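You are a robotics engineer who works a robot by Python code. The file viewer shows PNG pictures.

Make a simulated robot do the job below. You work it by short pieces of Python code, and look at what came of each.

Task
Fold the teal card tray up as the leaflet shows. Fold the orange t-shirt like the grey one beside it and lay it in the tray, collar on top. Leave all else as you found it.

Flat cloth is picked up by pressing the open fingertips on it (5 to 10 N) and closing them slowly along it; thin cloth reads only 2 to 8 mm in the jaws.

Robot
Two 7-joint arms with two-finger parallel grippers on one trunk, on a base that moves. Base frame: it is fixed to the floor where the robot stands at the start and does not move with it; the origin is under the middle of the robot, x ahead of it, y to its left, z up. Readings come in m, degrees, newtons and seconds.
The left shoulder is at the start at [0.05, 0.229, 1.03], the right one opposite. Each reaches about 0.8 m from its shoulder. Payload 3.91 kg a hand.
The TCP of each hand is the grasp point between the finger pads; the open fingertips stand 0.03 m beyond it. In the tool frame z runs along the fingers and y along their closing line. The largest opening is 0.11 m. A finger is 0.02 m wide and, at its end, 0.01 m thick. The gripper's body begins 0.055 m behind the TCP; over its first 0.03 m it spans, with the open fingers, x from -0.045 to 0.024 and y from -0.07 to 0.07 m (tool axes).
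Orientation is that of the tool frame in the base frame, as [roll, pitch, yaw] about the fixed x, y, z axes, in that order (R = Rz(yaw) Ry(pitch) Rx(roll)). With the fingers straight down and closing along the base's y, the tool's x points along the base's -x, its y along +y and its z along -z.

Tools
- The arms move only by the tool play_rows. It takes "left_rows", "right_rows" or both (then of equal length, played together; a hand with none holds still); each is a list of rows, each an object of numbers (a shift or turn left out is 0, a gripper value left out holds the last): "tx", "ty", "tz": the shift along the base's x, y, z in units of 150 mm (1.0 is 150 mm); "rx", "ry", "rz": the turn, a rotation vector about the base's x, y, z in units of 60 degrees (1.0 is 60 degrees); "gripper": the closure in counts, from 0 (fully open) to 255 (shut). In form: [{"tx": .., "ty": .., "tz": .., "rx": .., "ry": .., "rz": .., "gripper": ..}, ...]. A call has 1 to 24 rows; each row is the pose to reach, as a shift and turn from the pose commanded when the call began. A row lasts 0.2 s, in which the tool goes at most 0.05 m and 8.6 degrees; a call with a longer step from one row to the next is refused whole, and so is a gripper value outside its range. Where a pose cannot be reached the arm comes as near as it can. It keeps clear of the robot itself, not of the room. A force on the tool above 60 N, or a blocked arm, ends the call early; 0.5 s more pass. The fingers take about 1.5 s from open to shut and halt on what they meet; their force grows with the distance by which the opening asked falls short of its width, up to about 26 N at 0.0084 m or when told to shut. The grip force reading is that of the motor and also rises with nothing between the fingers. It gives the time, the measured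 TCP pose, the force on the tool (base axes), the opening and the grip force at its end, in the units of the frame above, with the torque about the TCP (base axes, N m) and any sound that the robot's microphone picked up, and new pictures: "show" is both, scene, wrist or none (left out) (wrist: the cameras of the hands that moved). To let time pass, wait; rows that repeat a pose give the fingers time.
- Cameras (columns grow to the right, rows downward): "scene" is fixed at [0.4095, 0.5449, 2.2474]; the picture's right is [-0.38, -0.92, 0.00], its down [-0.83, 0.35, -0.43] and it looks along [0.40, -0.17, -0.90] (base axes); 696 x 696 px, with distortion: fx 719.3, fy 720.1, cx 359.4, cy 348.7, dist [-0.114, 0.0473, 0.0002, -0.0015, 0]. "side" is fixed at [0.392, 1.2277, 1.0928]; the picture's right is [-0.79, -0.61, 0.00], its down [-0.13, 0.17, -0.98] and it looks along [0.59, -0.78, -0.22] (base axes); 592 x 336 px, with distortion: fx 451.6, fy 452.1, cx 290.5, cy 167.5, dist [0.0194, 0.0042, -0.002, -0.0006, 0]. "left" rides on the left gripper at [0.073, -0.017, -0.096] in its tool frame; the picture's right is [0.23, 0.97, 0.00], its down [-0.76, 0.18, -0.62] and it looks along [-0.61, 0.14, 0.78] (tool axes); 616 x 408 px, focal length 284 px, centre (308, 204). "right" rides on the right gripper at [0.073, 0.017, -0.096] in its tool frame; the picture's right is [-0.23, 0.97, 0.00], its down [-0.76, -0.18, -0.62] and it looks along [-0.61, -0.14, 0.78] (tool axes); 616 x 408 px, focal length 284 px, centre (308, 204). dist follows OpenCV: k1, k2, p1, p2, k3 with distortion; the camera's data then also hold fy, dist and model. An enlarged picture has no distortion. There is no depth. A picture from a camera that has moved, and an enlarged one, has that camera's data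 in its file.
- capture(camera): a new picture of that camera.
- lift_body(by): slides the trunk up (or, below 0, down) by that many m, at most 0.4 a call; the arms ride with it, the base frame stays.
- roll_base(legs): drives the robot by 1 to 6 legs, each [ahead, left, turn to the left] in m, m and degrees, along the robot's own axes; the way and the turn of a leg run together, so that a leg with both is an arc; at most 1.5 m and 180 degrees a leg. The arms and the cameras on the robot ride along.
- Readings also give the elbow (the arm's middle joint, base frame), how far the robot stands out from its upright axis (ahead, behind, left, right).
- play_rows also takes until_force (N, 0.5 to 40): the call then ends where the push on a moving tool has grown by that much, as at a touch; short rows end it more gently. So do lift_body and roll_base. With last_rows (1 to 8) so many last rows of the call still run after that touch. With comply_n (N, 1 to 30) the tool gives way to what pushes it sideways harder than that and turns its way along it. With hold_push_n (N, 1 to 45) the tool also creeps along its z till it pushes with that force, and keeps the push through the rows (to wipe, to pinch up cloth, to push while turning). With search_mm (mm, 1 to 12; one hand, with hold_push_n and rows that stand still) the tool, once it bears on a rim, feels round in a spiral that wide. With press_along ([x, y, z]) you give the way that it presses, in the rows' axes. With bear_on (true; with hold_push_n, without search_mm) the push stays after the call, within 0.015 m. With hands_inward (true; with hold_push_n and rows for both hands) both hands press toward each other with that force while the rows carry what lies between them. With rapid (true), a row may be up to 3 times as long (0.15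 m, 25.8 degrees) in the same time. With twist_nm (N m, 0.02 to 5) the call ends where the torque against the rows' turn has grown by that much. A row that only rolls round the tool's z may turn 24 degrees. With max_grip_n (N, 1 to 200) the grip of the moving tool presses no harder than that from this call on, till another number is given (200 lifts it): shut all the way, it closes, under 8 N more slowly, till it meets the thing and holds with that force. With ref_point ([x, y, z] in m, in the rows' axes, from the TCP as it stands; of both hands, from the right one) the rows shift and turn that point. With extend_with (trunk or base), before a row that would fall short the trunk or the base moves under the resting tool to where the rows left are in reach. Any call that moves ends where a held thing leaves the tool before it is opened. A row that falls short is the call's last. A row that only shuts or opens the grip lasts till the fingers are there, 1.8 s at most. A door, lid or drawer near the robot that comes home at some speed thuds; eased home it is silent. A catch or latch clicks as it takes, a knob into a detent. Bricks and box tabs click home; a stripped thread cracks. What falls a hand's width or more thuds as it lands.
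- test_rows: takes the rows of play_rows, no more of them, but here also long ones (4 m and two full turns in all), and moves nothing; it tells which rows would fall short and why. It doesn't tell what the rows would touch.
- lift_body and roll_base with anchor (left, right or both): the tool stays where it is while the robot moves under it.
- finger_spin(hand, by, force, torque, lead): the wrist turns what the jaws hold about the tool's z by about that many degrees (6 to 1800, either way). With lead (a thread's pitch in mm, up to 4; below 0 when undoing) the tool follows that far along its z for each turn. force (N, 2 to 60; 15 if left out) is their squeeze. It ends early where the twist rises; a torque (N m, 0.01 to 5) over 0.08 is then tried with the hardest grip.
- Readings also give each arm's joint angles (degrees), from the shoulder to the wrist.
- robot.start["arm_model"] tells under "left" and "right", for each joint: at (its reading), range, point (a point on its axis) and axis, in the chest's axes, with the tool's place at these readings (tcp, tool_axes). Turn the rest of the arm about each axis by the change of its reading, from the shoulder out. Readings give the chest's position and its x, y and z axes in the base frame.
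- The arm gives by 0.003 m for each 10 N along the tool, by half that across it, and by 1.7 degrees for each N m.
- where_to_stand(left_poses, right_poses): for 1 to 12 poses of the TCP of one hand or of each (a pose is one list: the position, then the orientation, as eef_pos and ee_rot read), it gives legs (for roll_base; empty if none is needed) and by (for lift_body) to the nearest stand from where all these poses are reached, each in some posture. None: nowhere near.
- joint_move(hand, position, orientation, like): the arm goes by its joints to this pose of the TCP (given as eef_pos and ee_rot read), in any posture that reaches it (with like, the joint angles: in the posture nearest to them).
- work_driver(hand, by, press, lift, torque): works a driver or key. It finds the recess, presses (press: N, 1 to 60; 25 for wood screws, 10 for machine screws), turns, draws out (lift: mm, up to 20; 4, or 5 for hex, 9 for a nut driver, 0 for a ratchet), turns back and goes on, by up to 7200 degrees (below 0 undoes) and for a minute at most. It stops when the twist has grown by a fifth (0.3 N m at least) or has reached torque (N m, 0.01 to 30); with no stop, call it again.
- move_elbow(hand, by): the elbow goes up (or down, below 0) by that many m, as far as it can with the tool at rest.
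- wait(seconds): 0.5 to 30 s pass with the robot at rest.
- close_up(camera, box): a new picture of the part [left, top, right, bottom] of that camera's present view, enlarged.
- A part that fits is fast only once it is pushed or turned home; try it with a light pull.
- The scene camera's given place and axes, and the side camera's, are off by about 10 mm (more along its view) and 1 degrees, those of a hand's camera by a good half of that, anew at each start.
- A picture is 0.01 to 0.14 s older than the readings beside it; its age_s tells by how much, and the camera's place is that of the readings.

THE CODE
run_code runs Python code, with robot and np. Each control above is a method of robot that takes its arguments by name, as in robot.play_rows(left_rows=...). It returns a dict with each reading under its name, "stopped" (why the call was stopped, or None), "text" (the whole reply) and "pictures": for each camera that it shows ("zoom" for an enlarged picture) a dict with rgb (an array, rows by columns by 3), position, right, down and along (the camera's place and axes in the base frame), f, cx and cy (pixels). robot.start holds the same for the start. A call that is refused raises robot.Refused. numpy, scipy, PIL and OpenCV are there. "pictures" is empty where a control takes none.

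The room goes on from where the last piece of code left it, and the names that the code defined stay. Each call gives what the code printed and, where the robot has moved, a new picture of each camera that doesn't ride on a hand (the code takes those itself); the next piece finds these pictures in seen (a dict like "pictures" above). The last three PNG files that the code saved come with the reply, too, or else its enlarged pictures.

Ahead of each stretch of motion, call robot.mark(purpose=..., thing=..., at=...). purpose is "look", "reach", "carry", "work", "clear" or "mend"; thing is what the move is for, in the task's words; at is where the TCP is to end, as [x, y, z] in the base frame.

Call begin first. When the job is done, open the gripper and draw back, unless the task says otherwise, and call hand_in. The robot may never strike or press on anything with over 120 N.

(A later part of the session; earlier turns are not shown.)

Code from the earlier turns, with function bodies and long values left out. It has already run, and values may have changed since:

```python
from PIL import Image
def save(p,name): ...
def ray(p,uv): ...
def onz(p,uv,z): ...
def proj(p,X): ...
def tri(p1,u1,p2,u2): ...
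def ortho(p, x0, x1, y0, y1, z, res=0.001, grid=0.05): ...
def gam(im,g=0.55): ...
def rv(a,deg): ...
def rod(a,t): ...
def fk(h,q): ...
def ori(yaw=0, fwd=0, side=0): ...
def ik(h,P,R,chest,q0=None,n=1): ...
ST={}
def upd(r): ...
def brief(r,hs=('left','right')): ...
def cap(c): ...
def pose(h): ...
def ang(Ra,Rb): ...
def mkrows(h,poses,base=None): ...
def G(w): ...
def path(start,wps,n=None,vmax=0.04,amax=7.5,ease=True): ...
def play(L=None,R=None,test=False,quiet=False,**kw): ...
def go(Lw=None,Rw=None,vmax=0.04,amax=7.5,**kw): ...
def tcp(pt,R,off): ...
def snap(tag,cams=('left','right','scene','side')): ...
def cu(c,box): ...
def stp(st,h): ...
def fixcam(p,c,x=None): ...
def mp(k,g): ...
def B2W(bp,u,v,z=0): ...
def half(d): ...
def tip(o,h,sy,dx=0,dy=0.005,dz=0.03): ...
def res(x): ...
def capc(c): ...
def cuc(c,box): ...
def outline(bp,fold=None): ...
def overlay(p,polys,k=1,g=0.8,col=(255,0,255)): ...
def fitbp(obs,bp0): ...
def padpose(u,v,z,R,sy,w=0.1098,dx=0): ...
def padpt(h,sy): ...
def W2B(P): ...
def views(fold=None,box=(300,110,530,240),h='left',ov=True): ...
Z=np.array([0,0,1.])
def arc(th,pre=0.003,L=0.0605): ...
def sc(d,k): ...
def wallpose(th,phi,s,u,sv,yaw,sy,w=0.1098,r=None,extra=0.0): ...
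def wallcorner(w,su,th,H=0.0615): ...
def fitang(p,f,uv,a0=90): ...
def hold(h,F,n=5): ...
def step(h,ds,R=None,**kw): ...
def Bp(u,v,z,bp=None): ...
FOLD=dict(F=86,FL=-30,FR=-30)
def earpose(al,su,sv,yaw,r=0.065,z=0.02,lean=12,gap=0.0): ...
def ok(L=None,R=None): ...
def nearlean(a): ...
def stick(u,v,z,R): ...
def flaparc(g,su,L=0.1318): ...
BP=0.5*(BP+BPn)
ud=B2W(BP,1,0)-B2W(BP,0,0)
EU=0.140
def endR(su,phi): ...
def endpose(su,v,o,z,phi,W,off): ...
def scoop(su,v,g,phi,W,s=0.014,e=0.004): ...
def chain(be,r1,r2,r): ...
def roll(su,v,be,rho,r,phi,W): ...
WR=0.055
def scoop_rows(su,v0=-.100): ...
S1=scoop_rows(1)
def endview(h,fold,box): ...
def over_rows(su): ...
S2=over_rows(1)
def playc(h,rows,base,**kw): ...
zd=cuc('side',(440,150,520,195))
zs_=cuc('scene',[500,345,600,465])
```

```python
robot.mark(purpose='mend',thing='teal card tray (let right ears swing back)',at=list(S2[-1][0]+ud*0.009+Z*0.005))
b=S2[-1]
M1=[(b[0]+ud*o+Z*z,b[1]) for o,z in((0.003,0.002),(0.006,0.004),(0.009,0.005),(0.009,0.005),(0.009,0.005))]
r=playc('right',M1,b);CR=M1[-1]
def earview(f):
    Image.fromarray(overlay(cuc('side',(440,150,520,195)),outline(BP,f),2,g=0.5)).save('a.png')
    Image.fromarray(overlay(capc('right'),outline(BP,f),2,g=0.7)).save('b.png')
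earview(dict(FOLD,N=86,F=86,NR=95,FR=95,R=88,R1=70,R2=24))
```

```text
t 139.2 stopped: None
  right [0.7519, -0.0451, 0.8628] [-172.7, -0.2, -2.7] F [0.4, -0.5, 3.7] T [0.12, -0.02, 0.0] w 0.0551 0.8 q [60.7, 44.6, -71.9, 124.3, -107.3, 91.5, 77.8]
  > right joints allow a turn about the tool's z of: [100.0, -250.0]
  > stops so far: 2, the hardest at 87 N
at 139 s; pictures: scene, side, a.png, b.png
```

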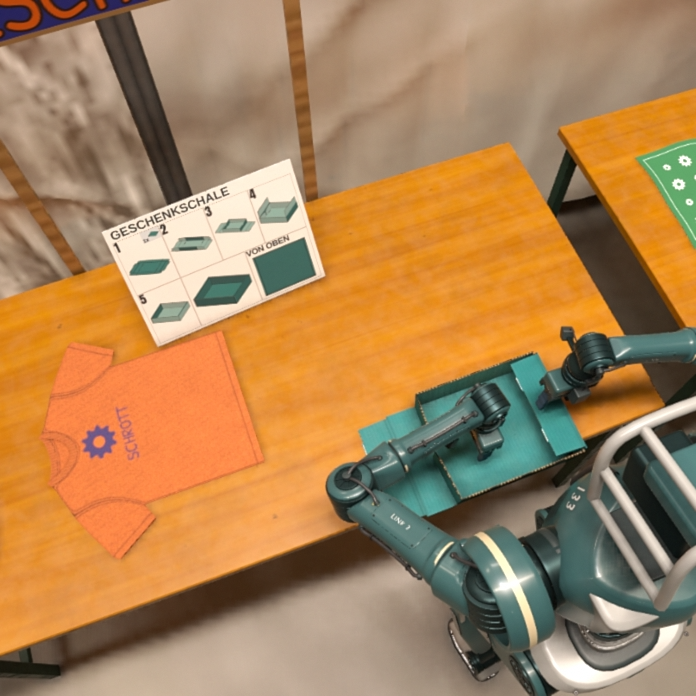

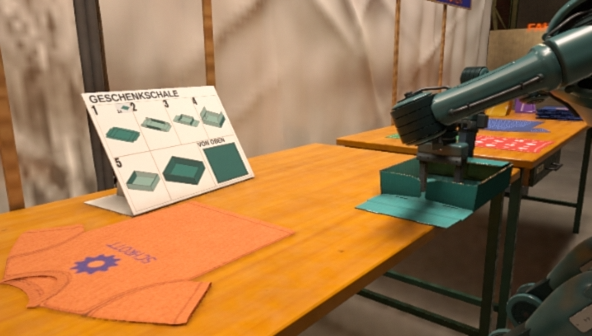

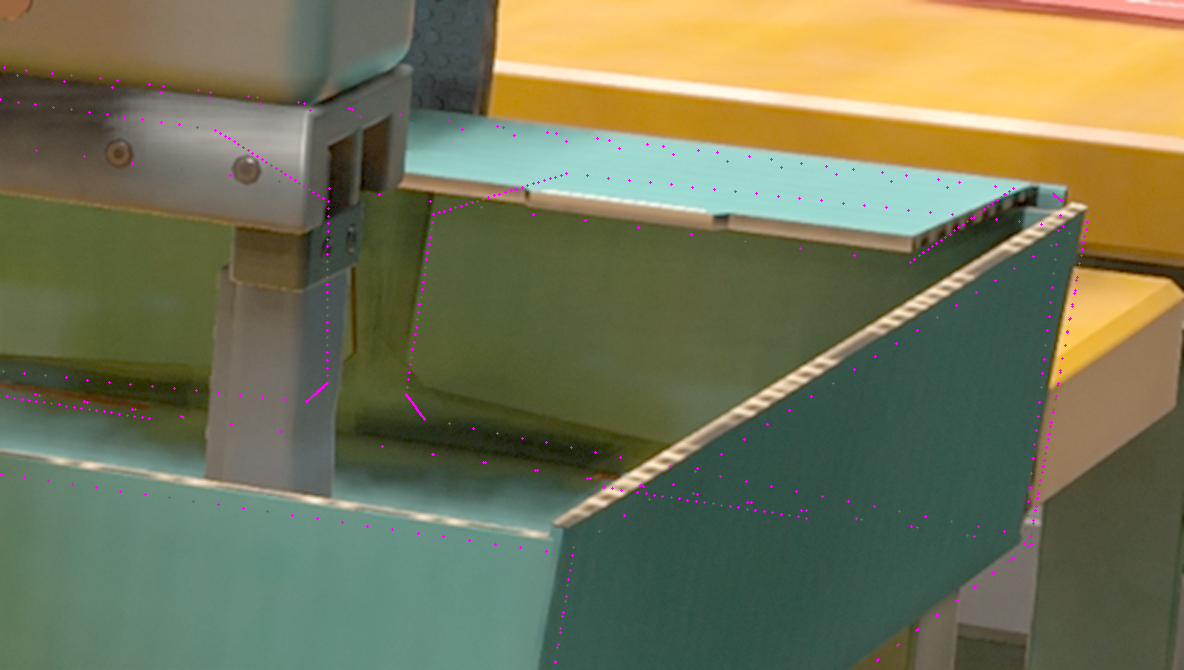

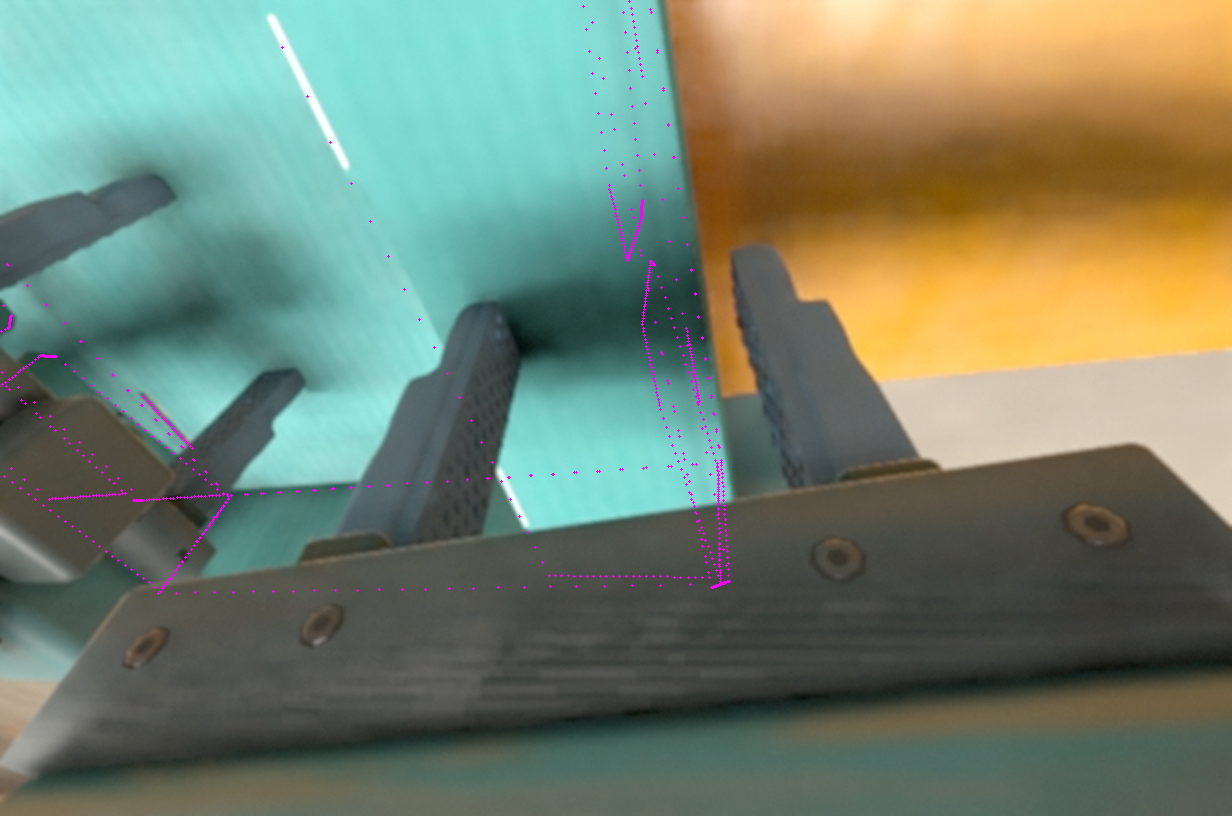

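```python
def down(su,a,W,phi,be=87,r=0.044,v=0,dz=0):
    rho=a-be;c,n=chain(be,min(85,rho*0.7),rho-min(85,rho*0.7),r)
    return endpose(su,v,c[0],c[1]+dz,phi,W,(-W/2,0.03))
def down_rows(su): return [down(su,a,W,ph,dz=-0.002) for a,W,ph in((188,.055,6),(197,.055,5),(207,.051,4),(217,.047,3),(226,.043,2),(234,.038,1),(241,.034,0))]
S3=down_rows(1)
print(np.round(W2B(CR[0]+CR[1]@np.array([0,-WR/2,0.03]))-[EU,0,0],4))
for P,R,g in S3:
    W=0.11*(1-g/255);print(np.round(W2B(P+R@np.array([0,W/2,0.03]))-[EU,0,0],4),np.round(W2B(P+R@np.array([0,-W/2,0.03]))-[EU,0,0],4))
robot.mark(purpose='work',thing='teal card tray (roll right inner wall down)',at=list(S3[-1][0]))
r=playc('right',S3+[S3[-1]],CR);CR=S3[-1]
print(ST['left_force'])
earview(dict(FOLD,N=88,F=88,NR=90,FR=90,R=87,R1=85,R2=66))
```

```text
[-0.0387 -0.      0.0653]
[ 0.0076 -0.      0.0552] [-0.0471  0.      0.0609]
[0.0087 0.     0.0486] [-0.0461  0.      0.0534]
[0.0071 0.     0.0418] [-0.0438  0.      0.0453]
[ 0.0069 -0.      0.036 ] [-0.04   -0.      0.0385]
[ 0.0073 -0.      0.0316] [-0.0357 -0.      0.0331]
[0.0069 0.     0.0283] [-0.0311 -0.      0.029 ]
[ 0.0073 -0.      0.0259] [-0.0267 -0.      0.0259]
t 141.1 stopped: None
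  right [0.7532, -0.043, 0.8283] [-179.7, 0.0, -2.7] F [0.5, 0.8, 3.6] T [0.1, 0.01, 0.03] w 0.0341 1.7 q [59.8, 39.8, -77.3, 120.3, -113.4, 94.7, 79.6]
  > right joints allow a turn about the tool's z of: [100.0, -260.0]
  > stops so far: 2, the hardest at 87 N
[1.6, 2.6, 17.5]
at 141 s; pictures: scene, side, a.png, b.png
```

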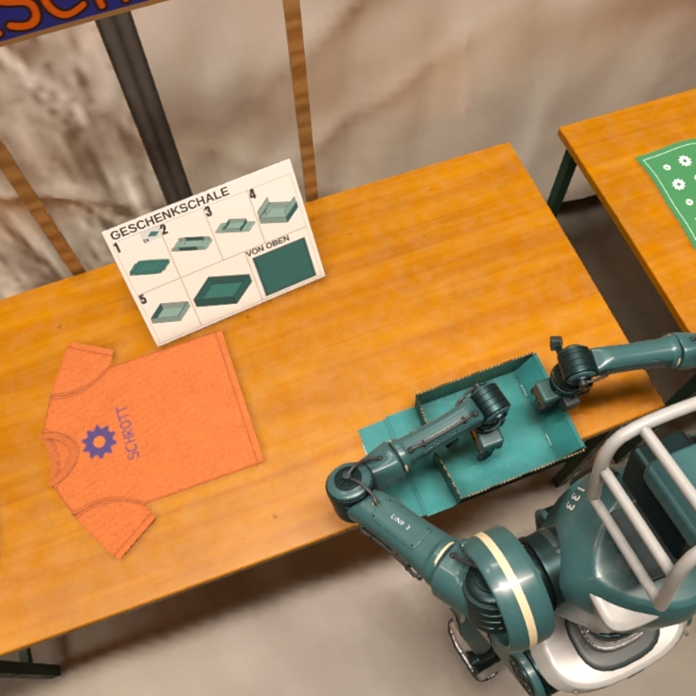

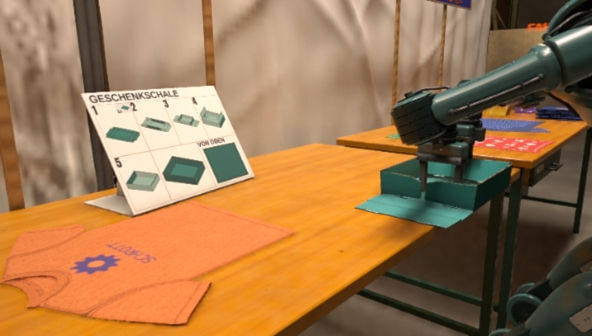

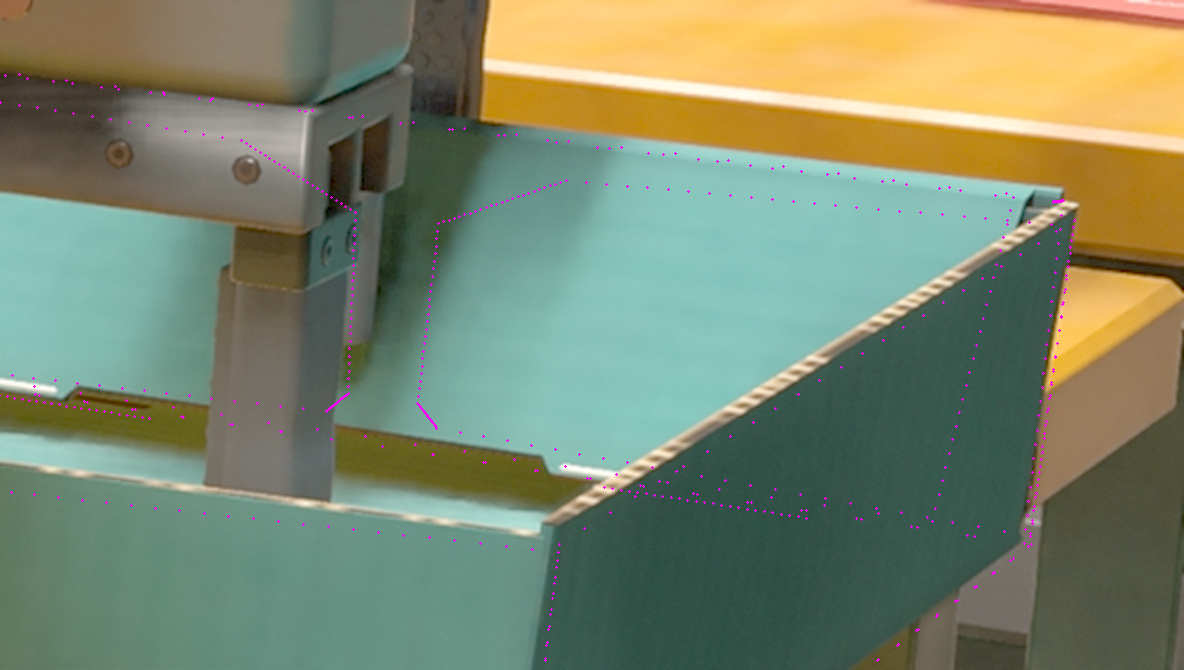

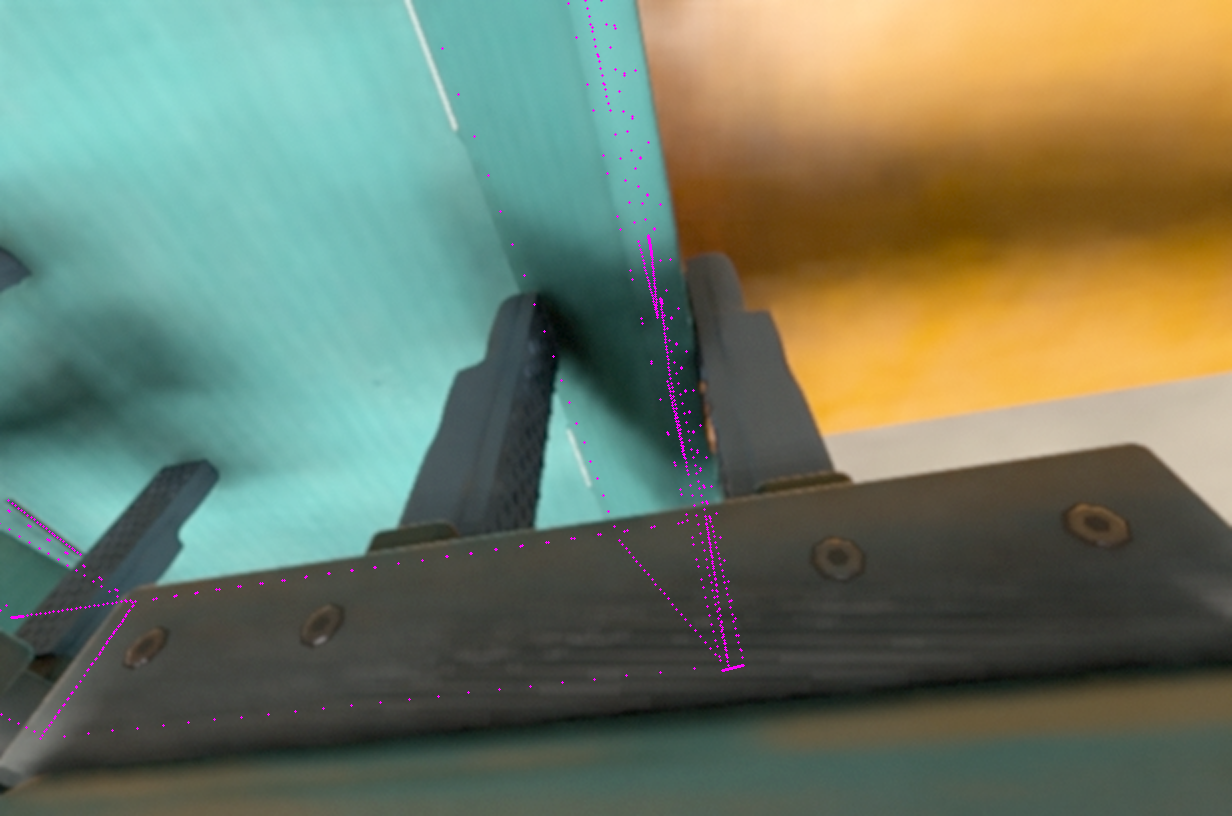

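```python
def pinchpose(su,oc,z,W,v=0): return (tcp(Bp(su*(EU+oc),v,z),endR(su,0),[0,0,0.03]),endR(su,0),G(W))
def pinch_rows(su): return [pinchpose(su,oO-W/2,z,W) for W,oO,z in((.029,.0068,.022),(.024,.006,.019),(.019,.005,.017),(.014,.004,.0155))]+[pinchpose(su,-0.0025,z,W) for W,z in((.008,.0145),(0,.0135),(0,.0125),(0,.012))]
S4=pinch_rows(1)
robot.mark(purpose='work',thing='teal card tray (press right tabs home)',at=list(S4[-1][0]))
r=playc('right',S4,CR);CR=S4[-1]
print(ST['left_force'])
earview(dict(FOLD,N=90,F=90,NR=90,FR=90,R=90,R1=90,R2=90))
Image.fromarray(overlay(cuc('scene',[500,345,600,465]),[],1.5,g=0.7)).save('c.png')
```

```text
t 142.7 stopped: None
  right [0.7528, -0.0484, 0.8233] [-178.7, -0.3, -2.7] F [-2.8, 1.3, 26.1] T [0.4, 0.24, -0.02] w 0.0217 23.5 q [58.9, 41.5, -77.1, 120.6, -113.9, 93.0, 78.2]
  > right joints allow a turn about the tool's z of: [110.0, -260.0]
  > stops so far: 2, the hardest at 87 N
[4.8, 1.3, 16.9]
at 143 s; pictures: scene, side, a.png, b.png, c.png
```

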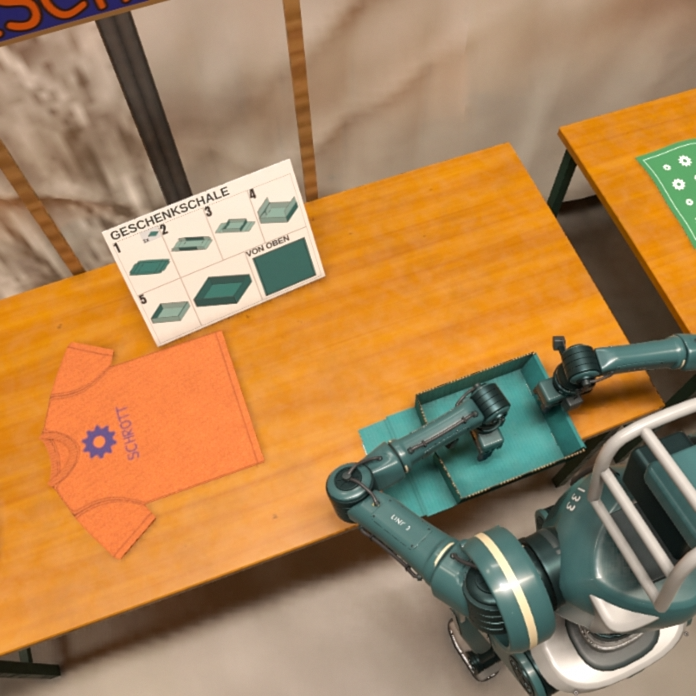

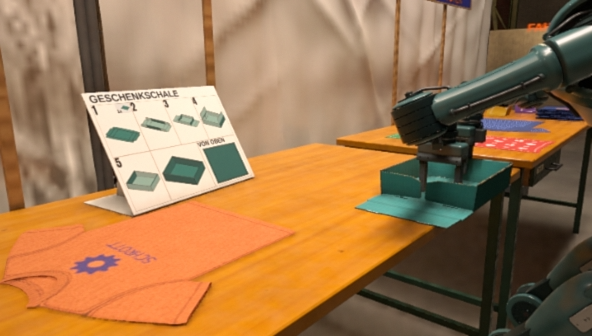

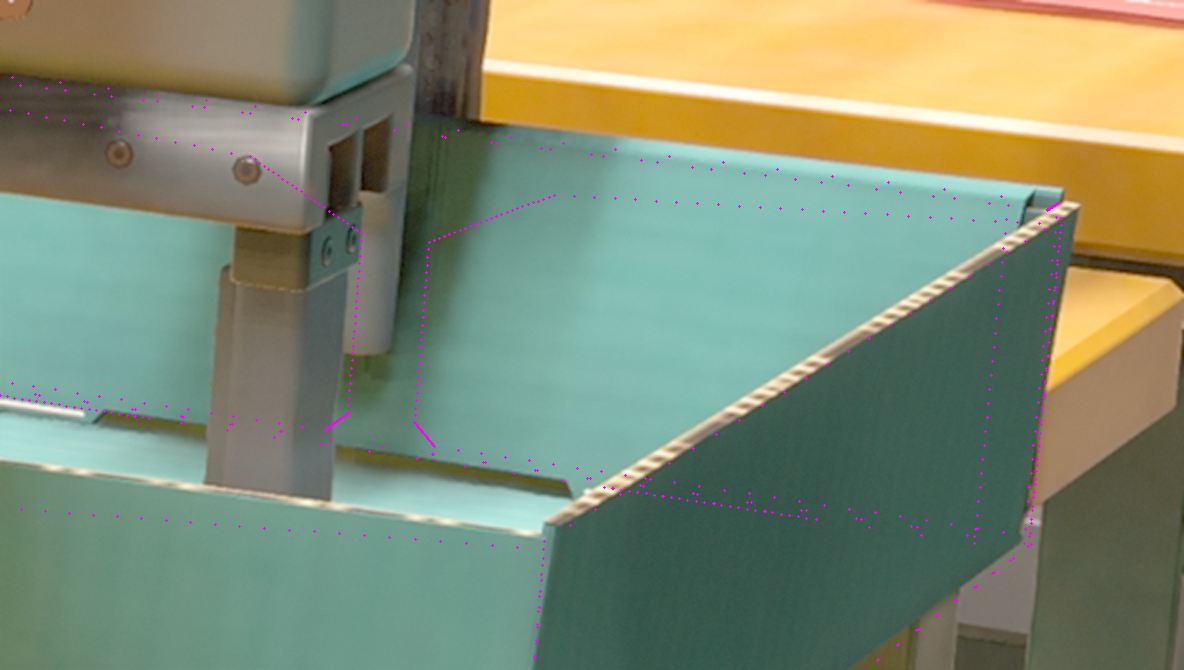

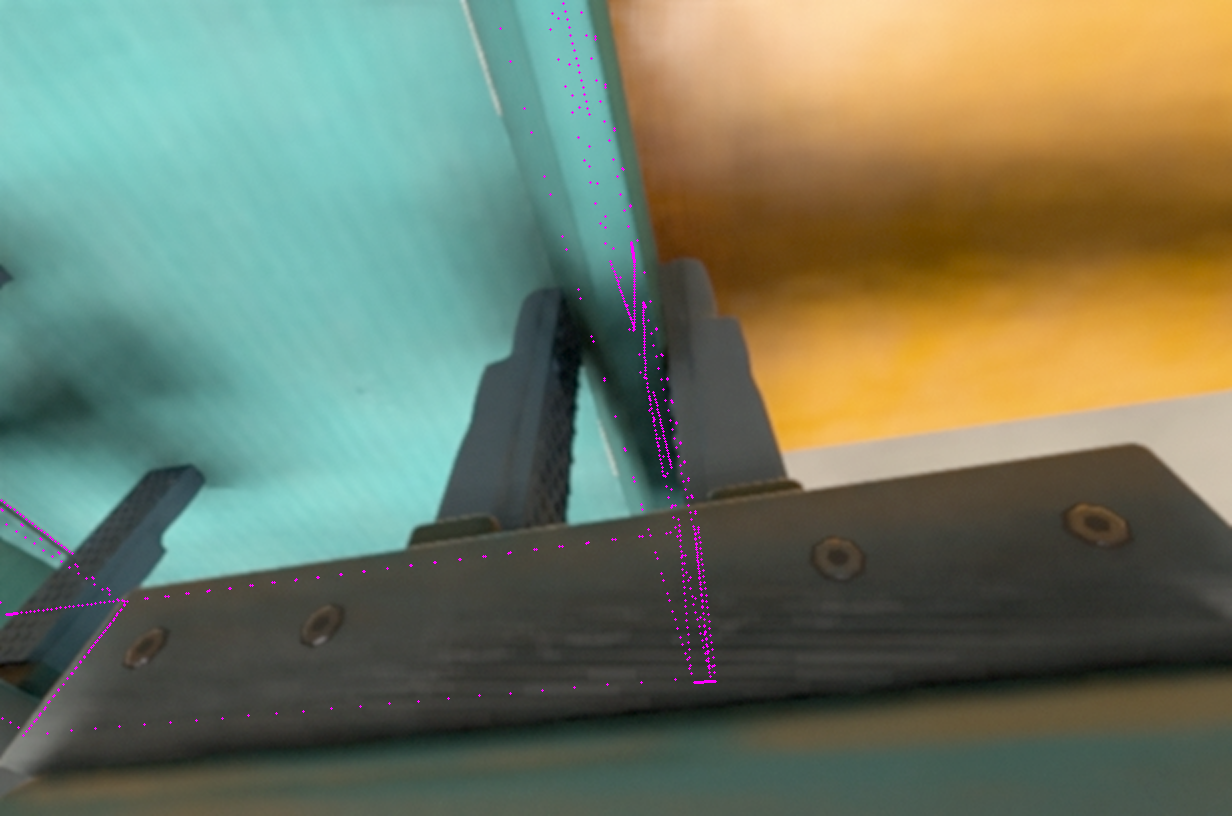

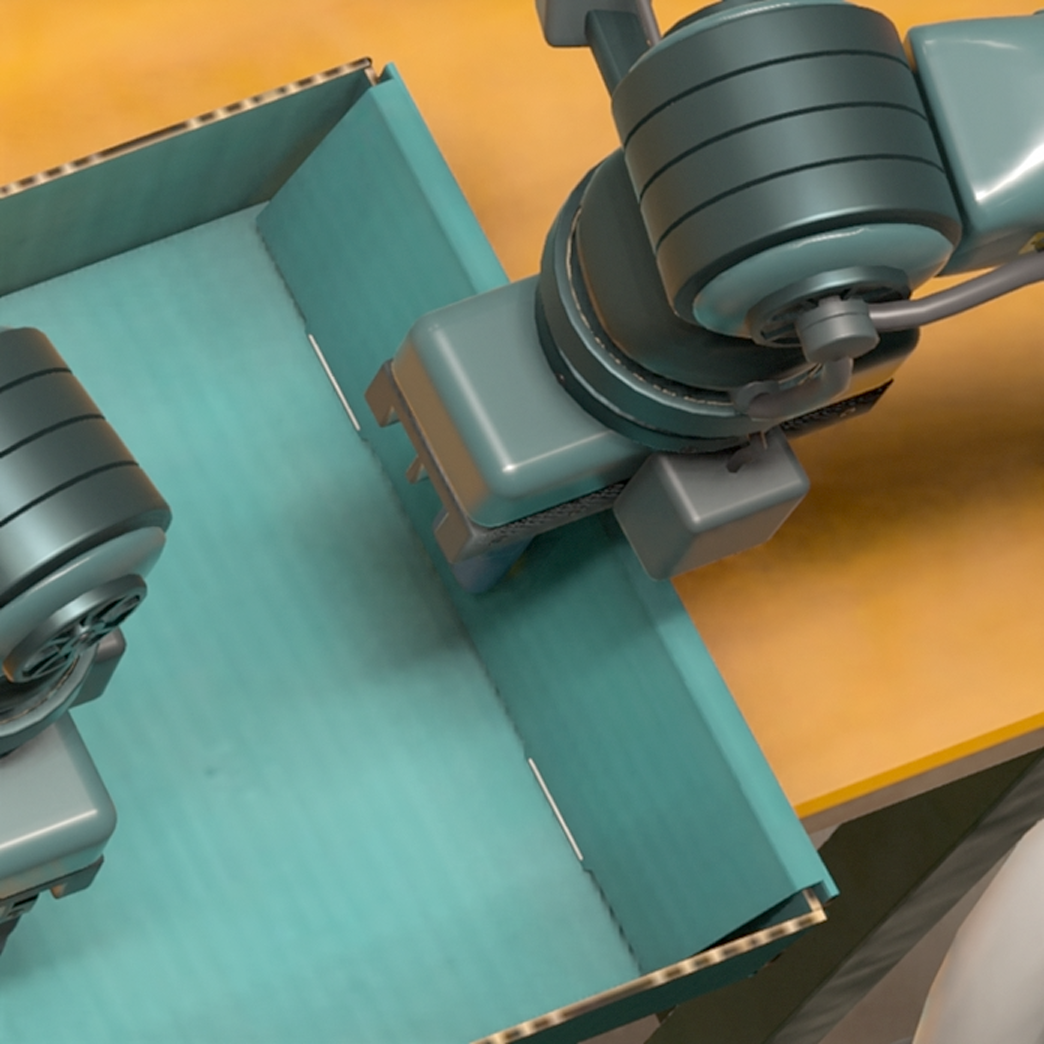

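```python
print(np.round(W2B(pose('right')[0])-[EU,0,0],4))
M=[pinchpose(1,-0.003,z,0) for z in(0.016,0.020,0.023,0.025,0.025,0.025)]
r=playc('right',M,CR);CR=M[-1]
print(ST['left_force'],np.round(W2B(pose('right')[0])-[EU,0,0],4))
earview(dict(FOLD,N=90,F=90,NR=90,FR=90,R=90,R1=90,R2=90))
```

```text
[-0.0078  0.0024  0.0538]
t 144.0 stopped: None
  right [0.7518, -0.0477, 0.8251] [-178.7, -0.3, -2.8] F [0.1, 4.1, -2.6] T [0.57, -0.16, -0.02] w 0.0217 22.6 q [58.8, 41.7, -77.0, 121.1, -113.9, 93.0, 78.6]
  > right joints allow a turn about the tool's z of: [100.0, -260.0]
  > stops so far: 2, the hardest at 87 N
[1.3, 1.6, 16.9] [-0.0085  0.0013  0.0556]
at 144 s; pictures: scene, side, a.png, b.png
```

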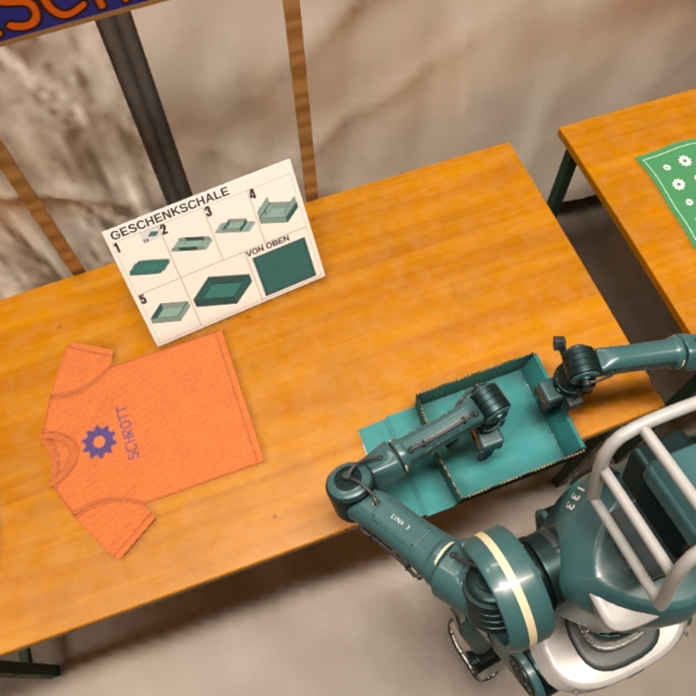

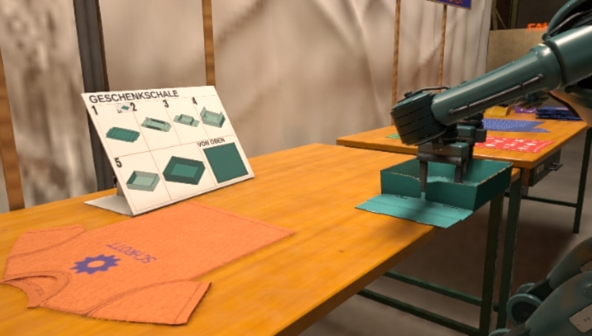

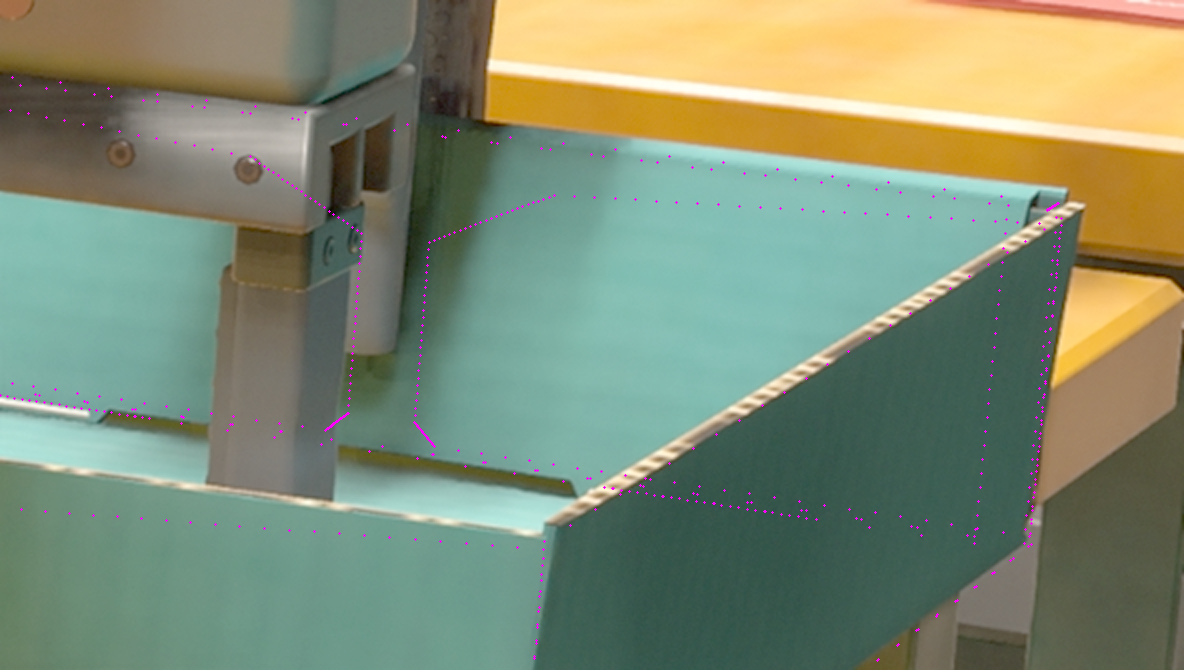

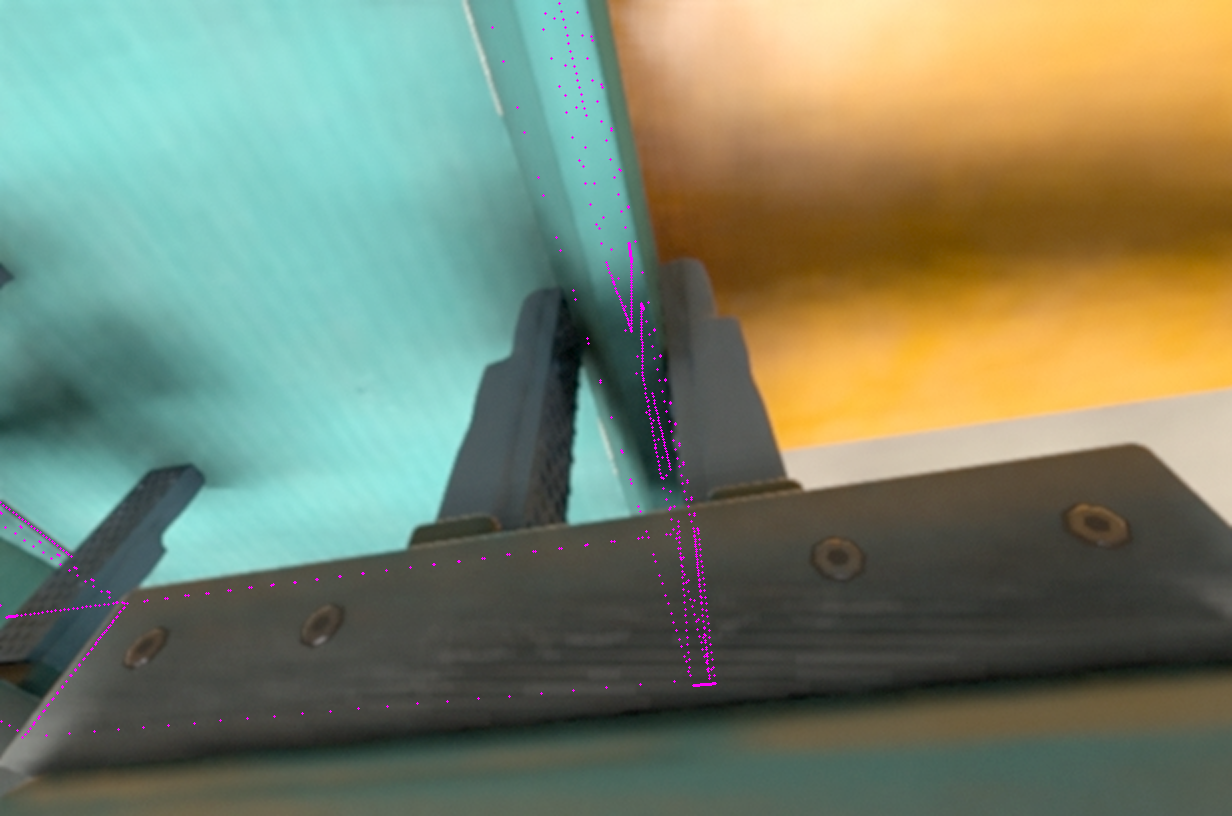

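```python
def rock(su,de,oc,z=0.025,W=0,dz=0):
    """pinch centre oc outward of the crease in the wall's frame, wall leaning out by de"""
    t=np.radians(de);o=oc*np.cos(t)+z*np.sin(t);zz_=-oc*np.sin(t)+z*np.cos(t)+dz
    R=endR(su,de);return (tcp(Bp(su*(EU+o),0,zz_),R,[0,0,0.03]),R,G(W))
robot.mark(purpose='work',thing='teal card tray (press right tabs home)',at=list(rock(1,6,-0.005)[0]))
M=[rock(1,de,oc) for de,oc in((2,-0.005),(4,-0.005),(6,-0.005),(6,-0.005),(6,-0.005))]
r=playc('right',M,CR);CR=M[-1]
print(ST['left_force'],np.round(W2B(pose('right')[0])-[EU,0,0],4))
earview(dict(FOLD,N=90,F=90,NR=90,FR=90,R=85,R1=90,R2=85))
```

```text
t 145.1 stopped: None
  right [0.751, -0.0539, 0.8256] [-173.9, -0.2, -2.8] F [-1.4, 2.0, -1.6] T [0.14, -0.01, -0.05] w 0.0163 25.9 q [57.0, 45.5, -74.9, 122.3, -112.5, 88.1, 75.7]
  > right joints allow a turn about the tool's z of: [100.0, -250.0]
  > stops so far: 2, the hardest at 87 N
[1.4, 1.5, 17.9] [-0.0022  0.0008  0.0561]
at 145 s; pictures: scene, side, a.png, b.png
```

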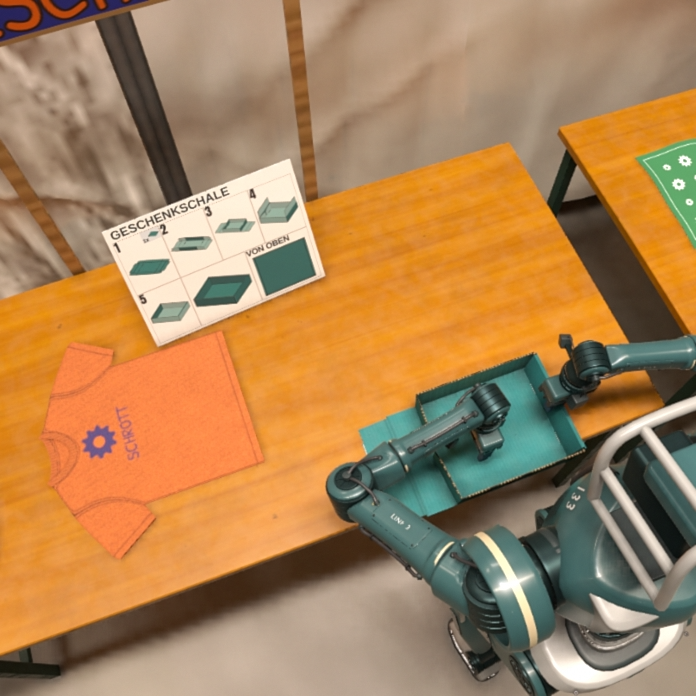

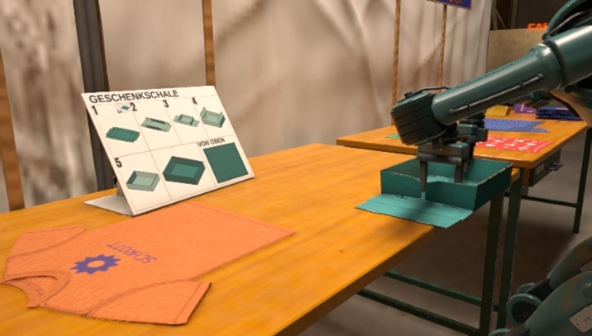

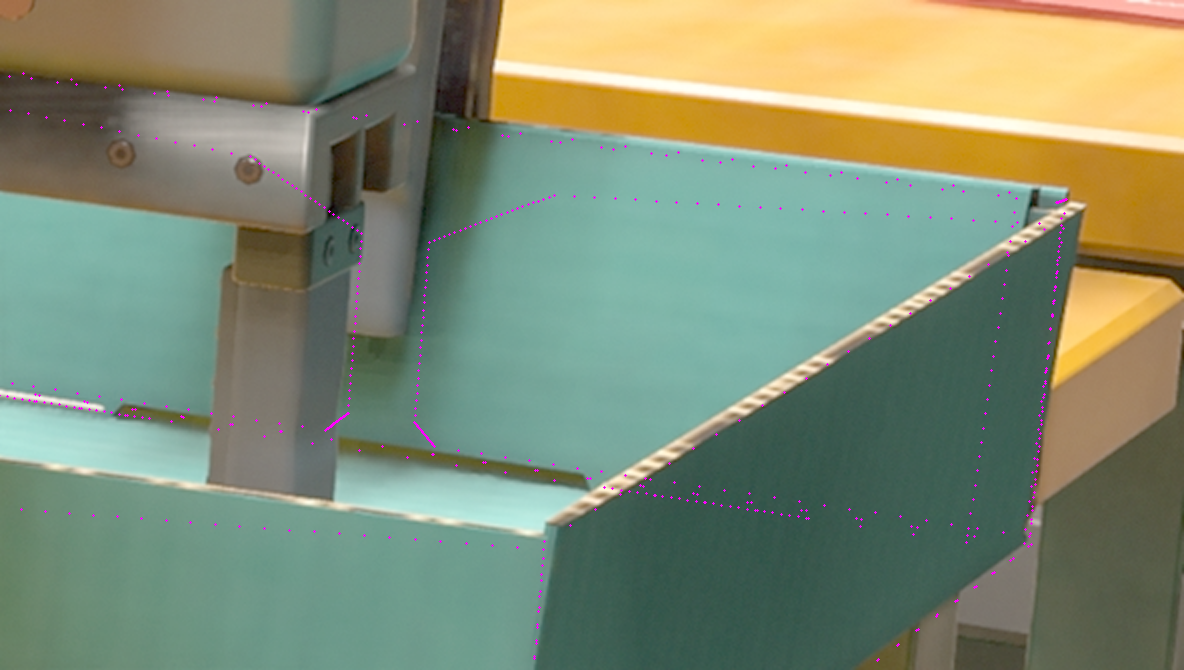

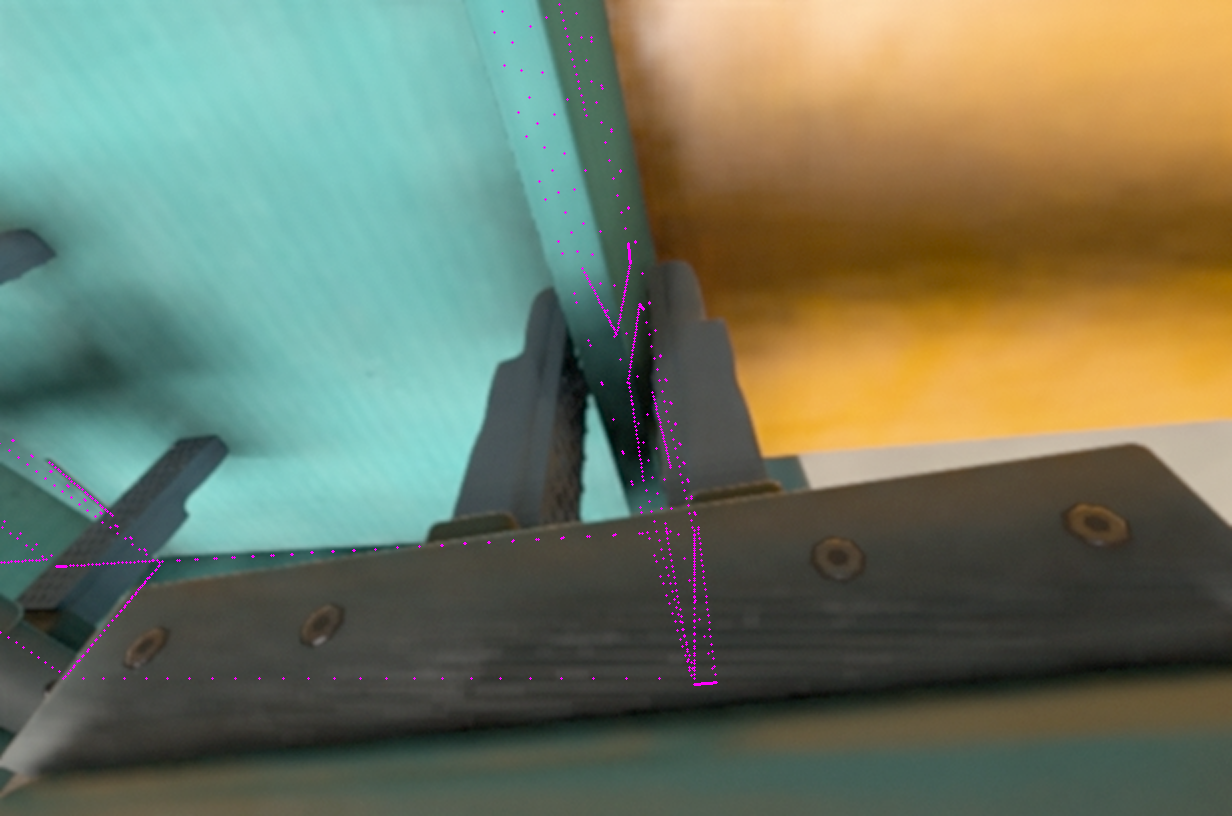

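```python
f=dict(FOLD,N=90,F=90,NR=90,FR=90,R=90,R1=90,R2=90)
Image.fromarray(overlay(cuc('scene',[505,345,605,465]),outline(BP,f)[-2:],1.5,g=0.7)).save('c.png')
Image.fromarray(overlay(cuc('side',(490,155,520,172)),[],2,g=0.6)).save('a.png')
```

```text
at 145 s; pictures: c.png, a.png
```

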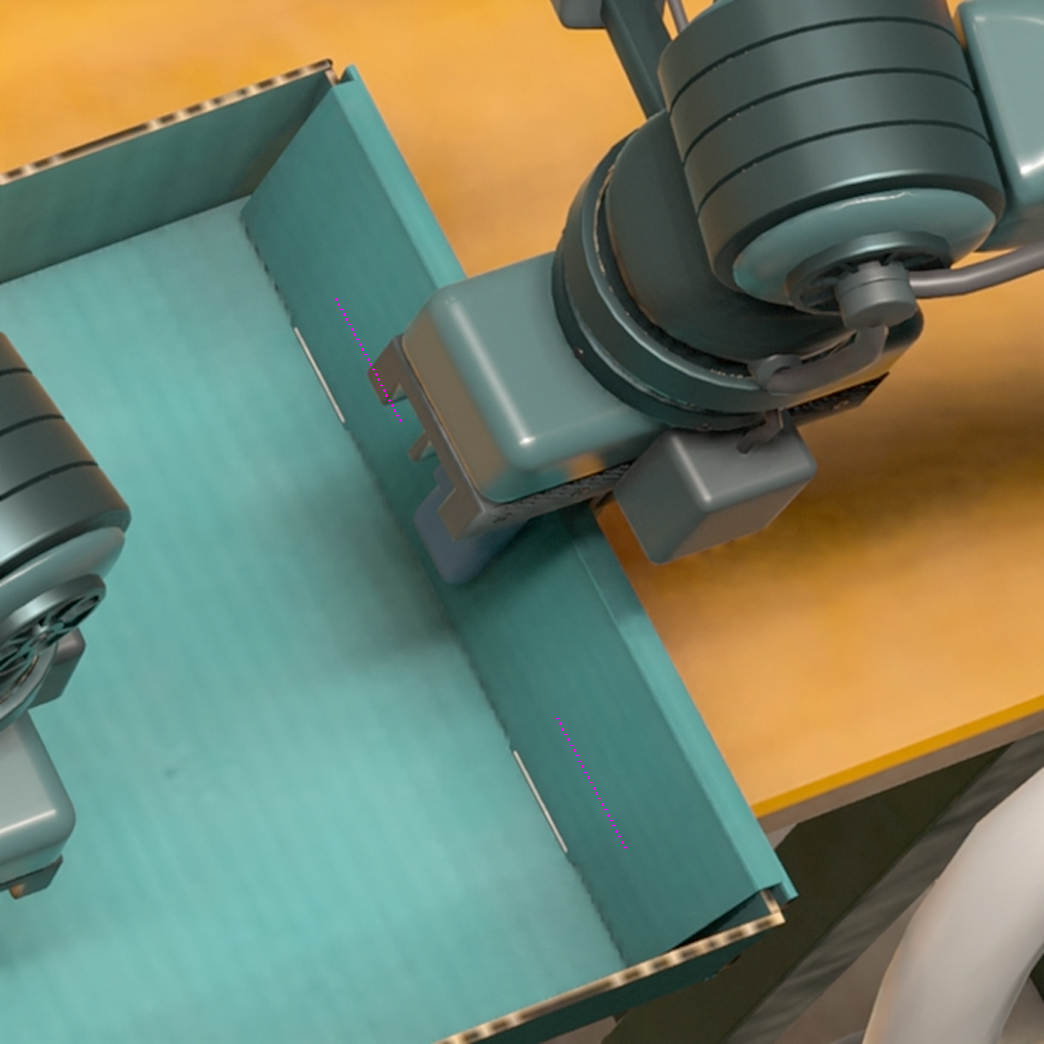

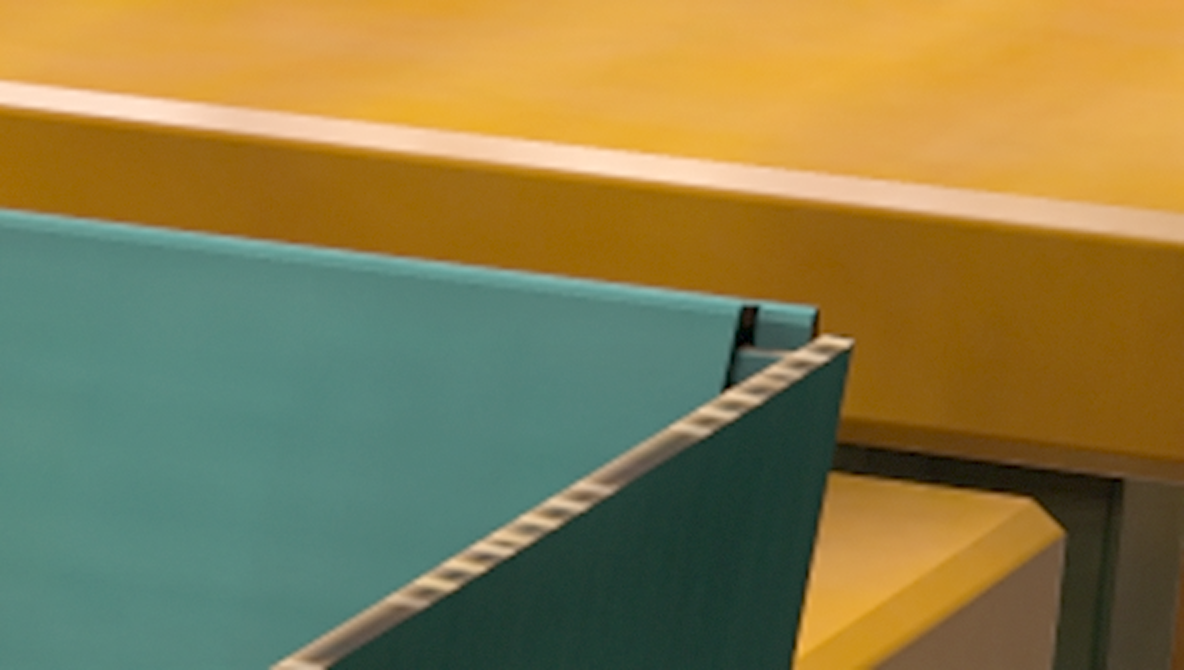

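```python
def pp(su,oc,z,W,phi): 
    R=endR(su,phi);return (tcp(Bp(su*(EU+oc),0,z),R,[0,0,0.03]),R,G(W))
M=[CR[:2]+(G(0.023),),pp(1,-0.007,0.021,0.023,3),pp(1,-0.0075,0.013,0.023,0),pp(1,-0.0075,0.0075,0.023,-2),pp(1,-0.0075,0.007,0.023,-2)]
r=playc('right',M,CR);CR=M[-1]
M=[pp(1,-0.006,0.007,0,-2),pp(1,-0.005,0.0075,0,-1),pp(1,-0.004,0.008,0,1),pp(1,-0.0035,0.0085,0,3),pp(1,-0.0035,0.0085,0,3)]
r=playc('right',M,CR);CR=M[-1]
print(ST['left_force'],np.round(W2B(pose('right')[0])-[EU,0,0],4))
Image.fromarray(overlay(cuc('scene',[505,345,605,465]),outline(BP,f)[-2:],1.5,g=0.7)).save('c.png')
Image.fromarray(overlay(cuc('side',(440,150,520,195)),[],2,g=0.6)).save('a.png')
```

```text
t 146.5 stopped: None
  right [0.7524, -0.0469, 0.8135] [178.2, -0.3, -2.7] F [-2.7, -4.5, 13.6] T [0.36, 0.02, -0.01] w 0.0254 7.1 q [58.6, 39.2, -78.8, 118.9, -115.9, 95.0, 79.3]
  > right joints allow a turn about the tool's z of: [100.0, -260.0]
  > stops so far: 2, the hardest at 87 N
t 147.9 stopped: None
  right [0.7521, -0.0535, 0.8131] [-177.1, -0.1, -2.8] F [-1.5, -5.2, 9.1] T [0.02, -0.21, 0.03] w 0.0129 26.1 q [57.0, 43.2, -76.8, 120.5, -114.9, 90.3, 76.7]
  > right joints allow a turn about the tool's z of: [110.0, -250.0]
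  > stops so far: 2, the hardest at 87 N
[1.8, 1.8, 16.5] [-0.0027  0.0019  0.0436]
at 148 s; pictures: scene, side, c.png, a.png
```

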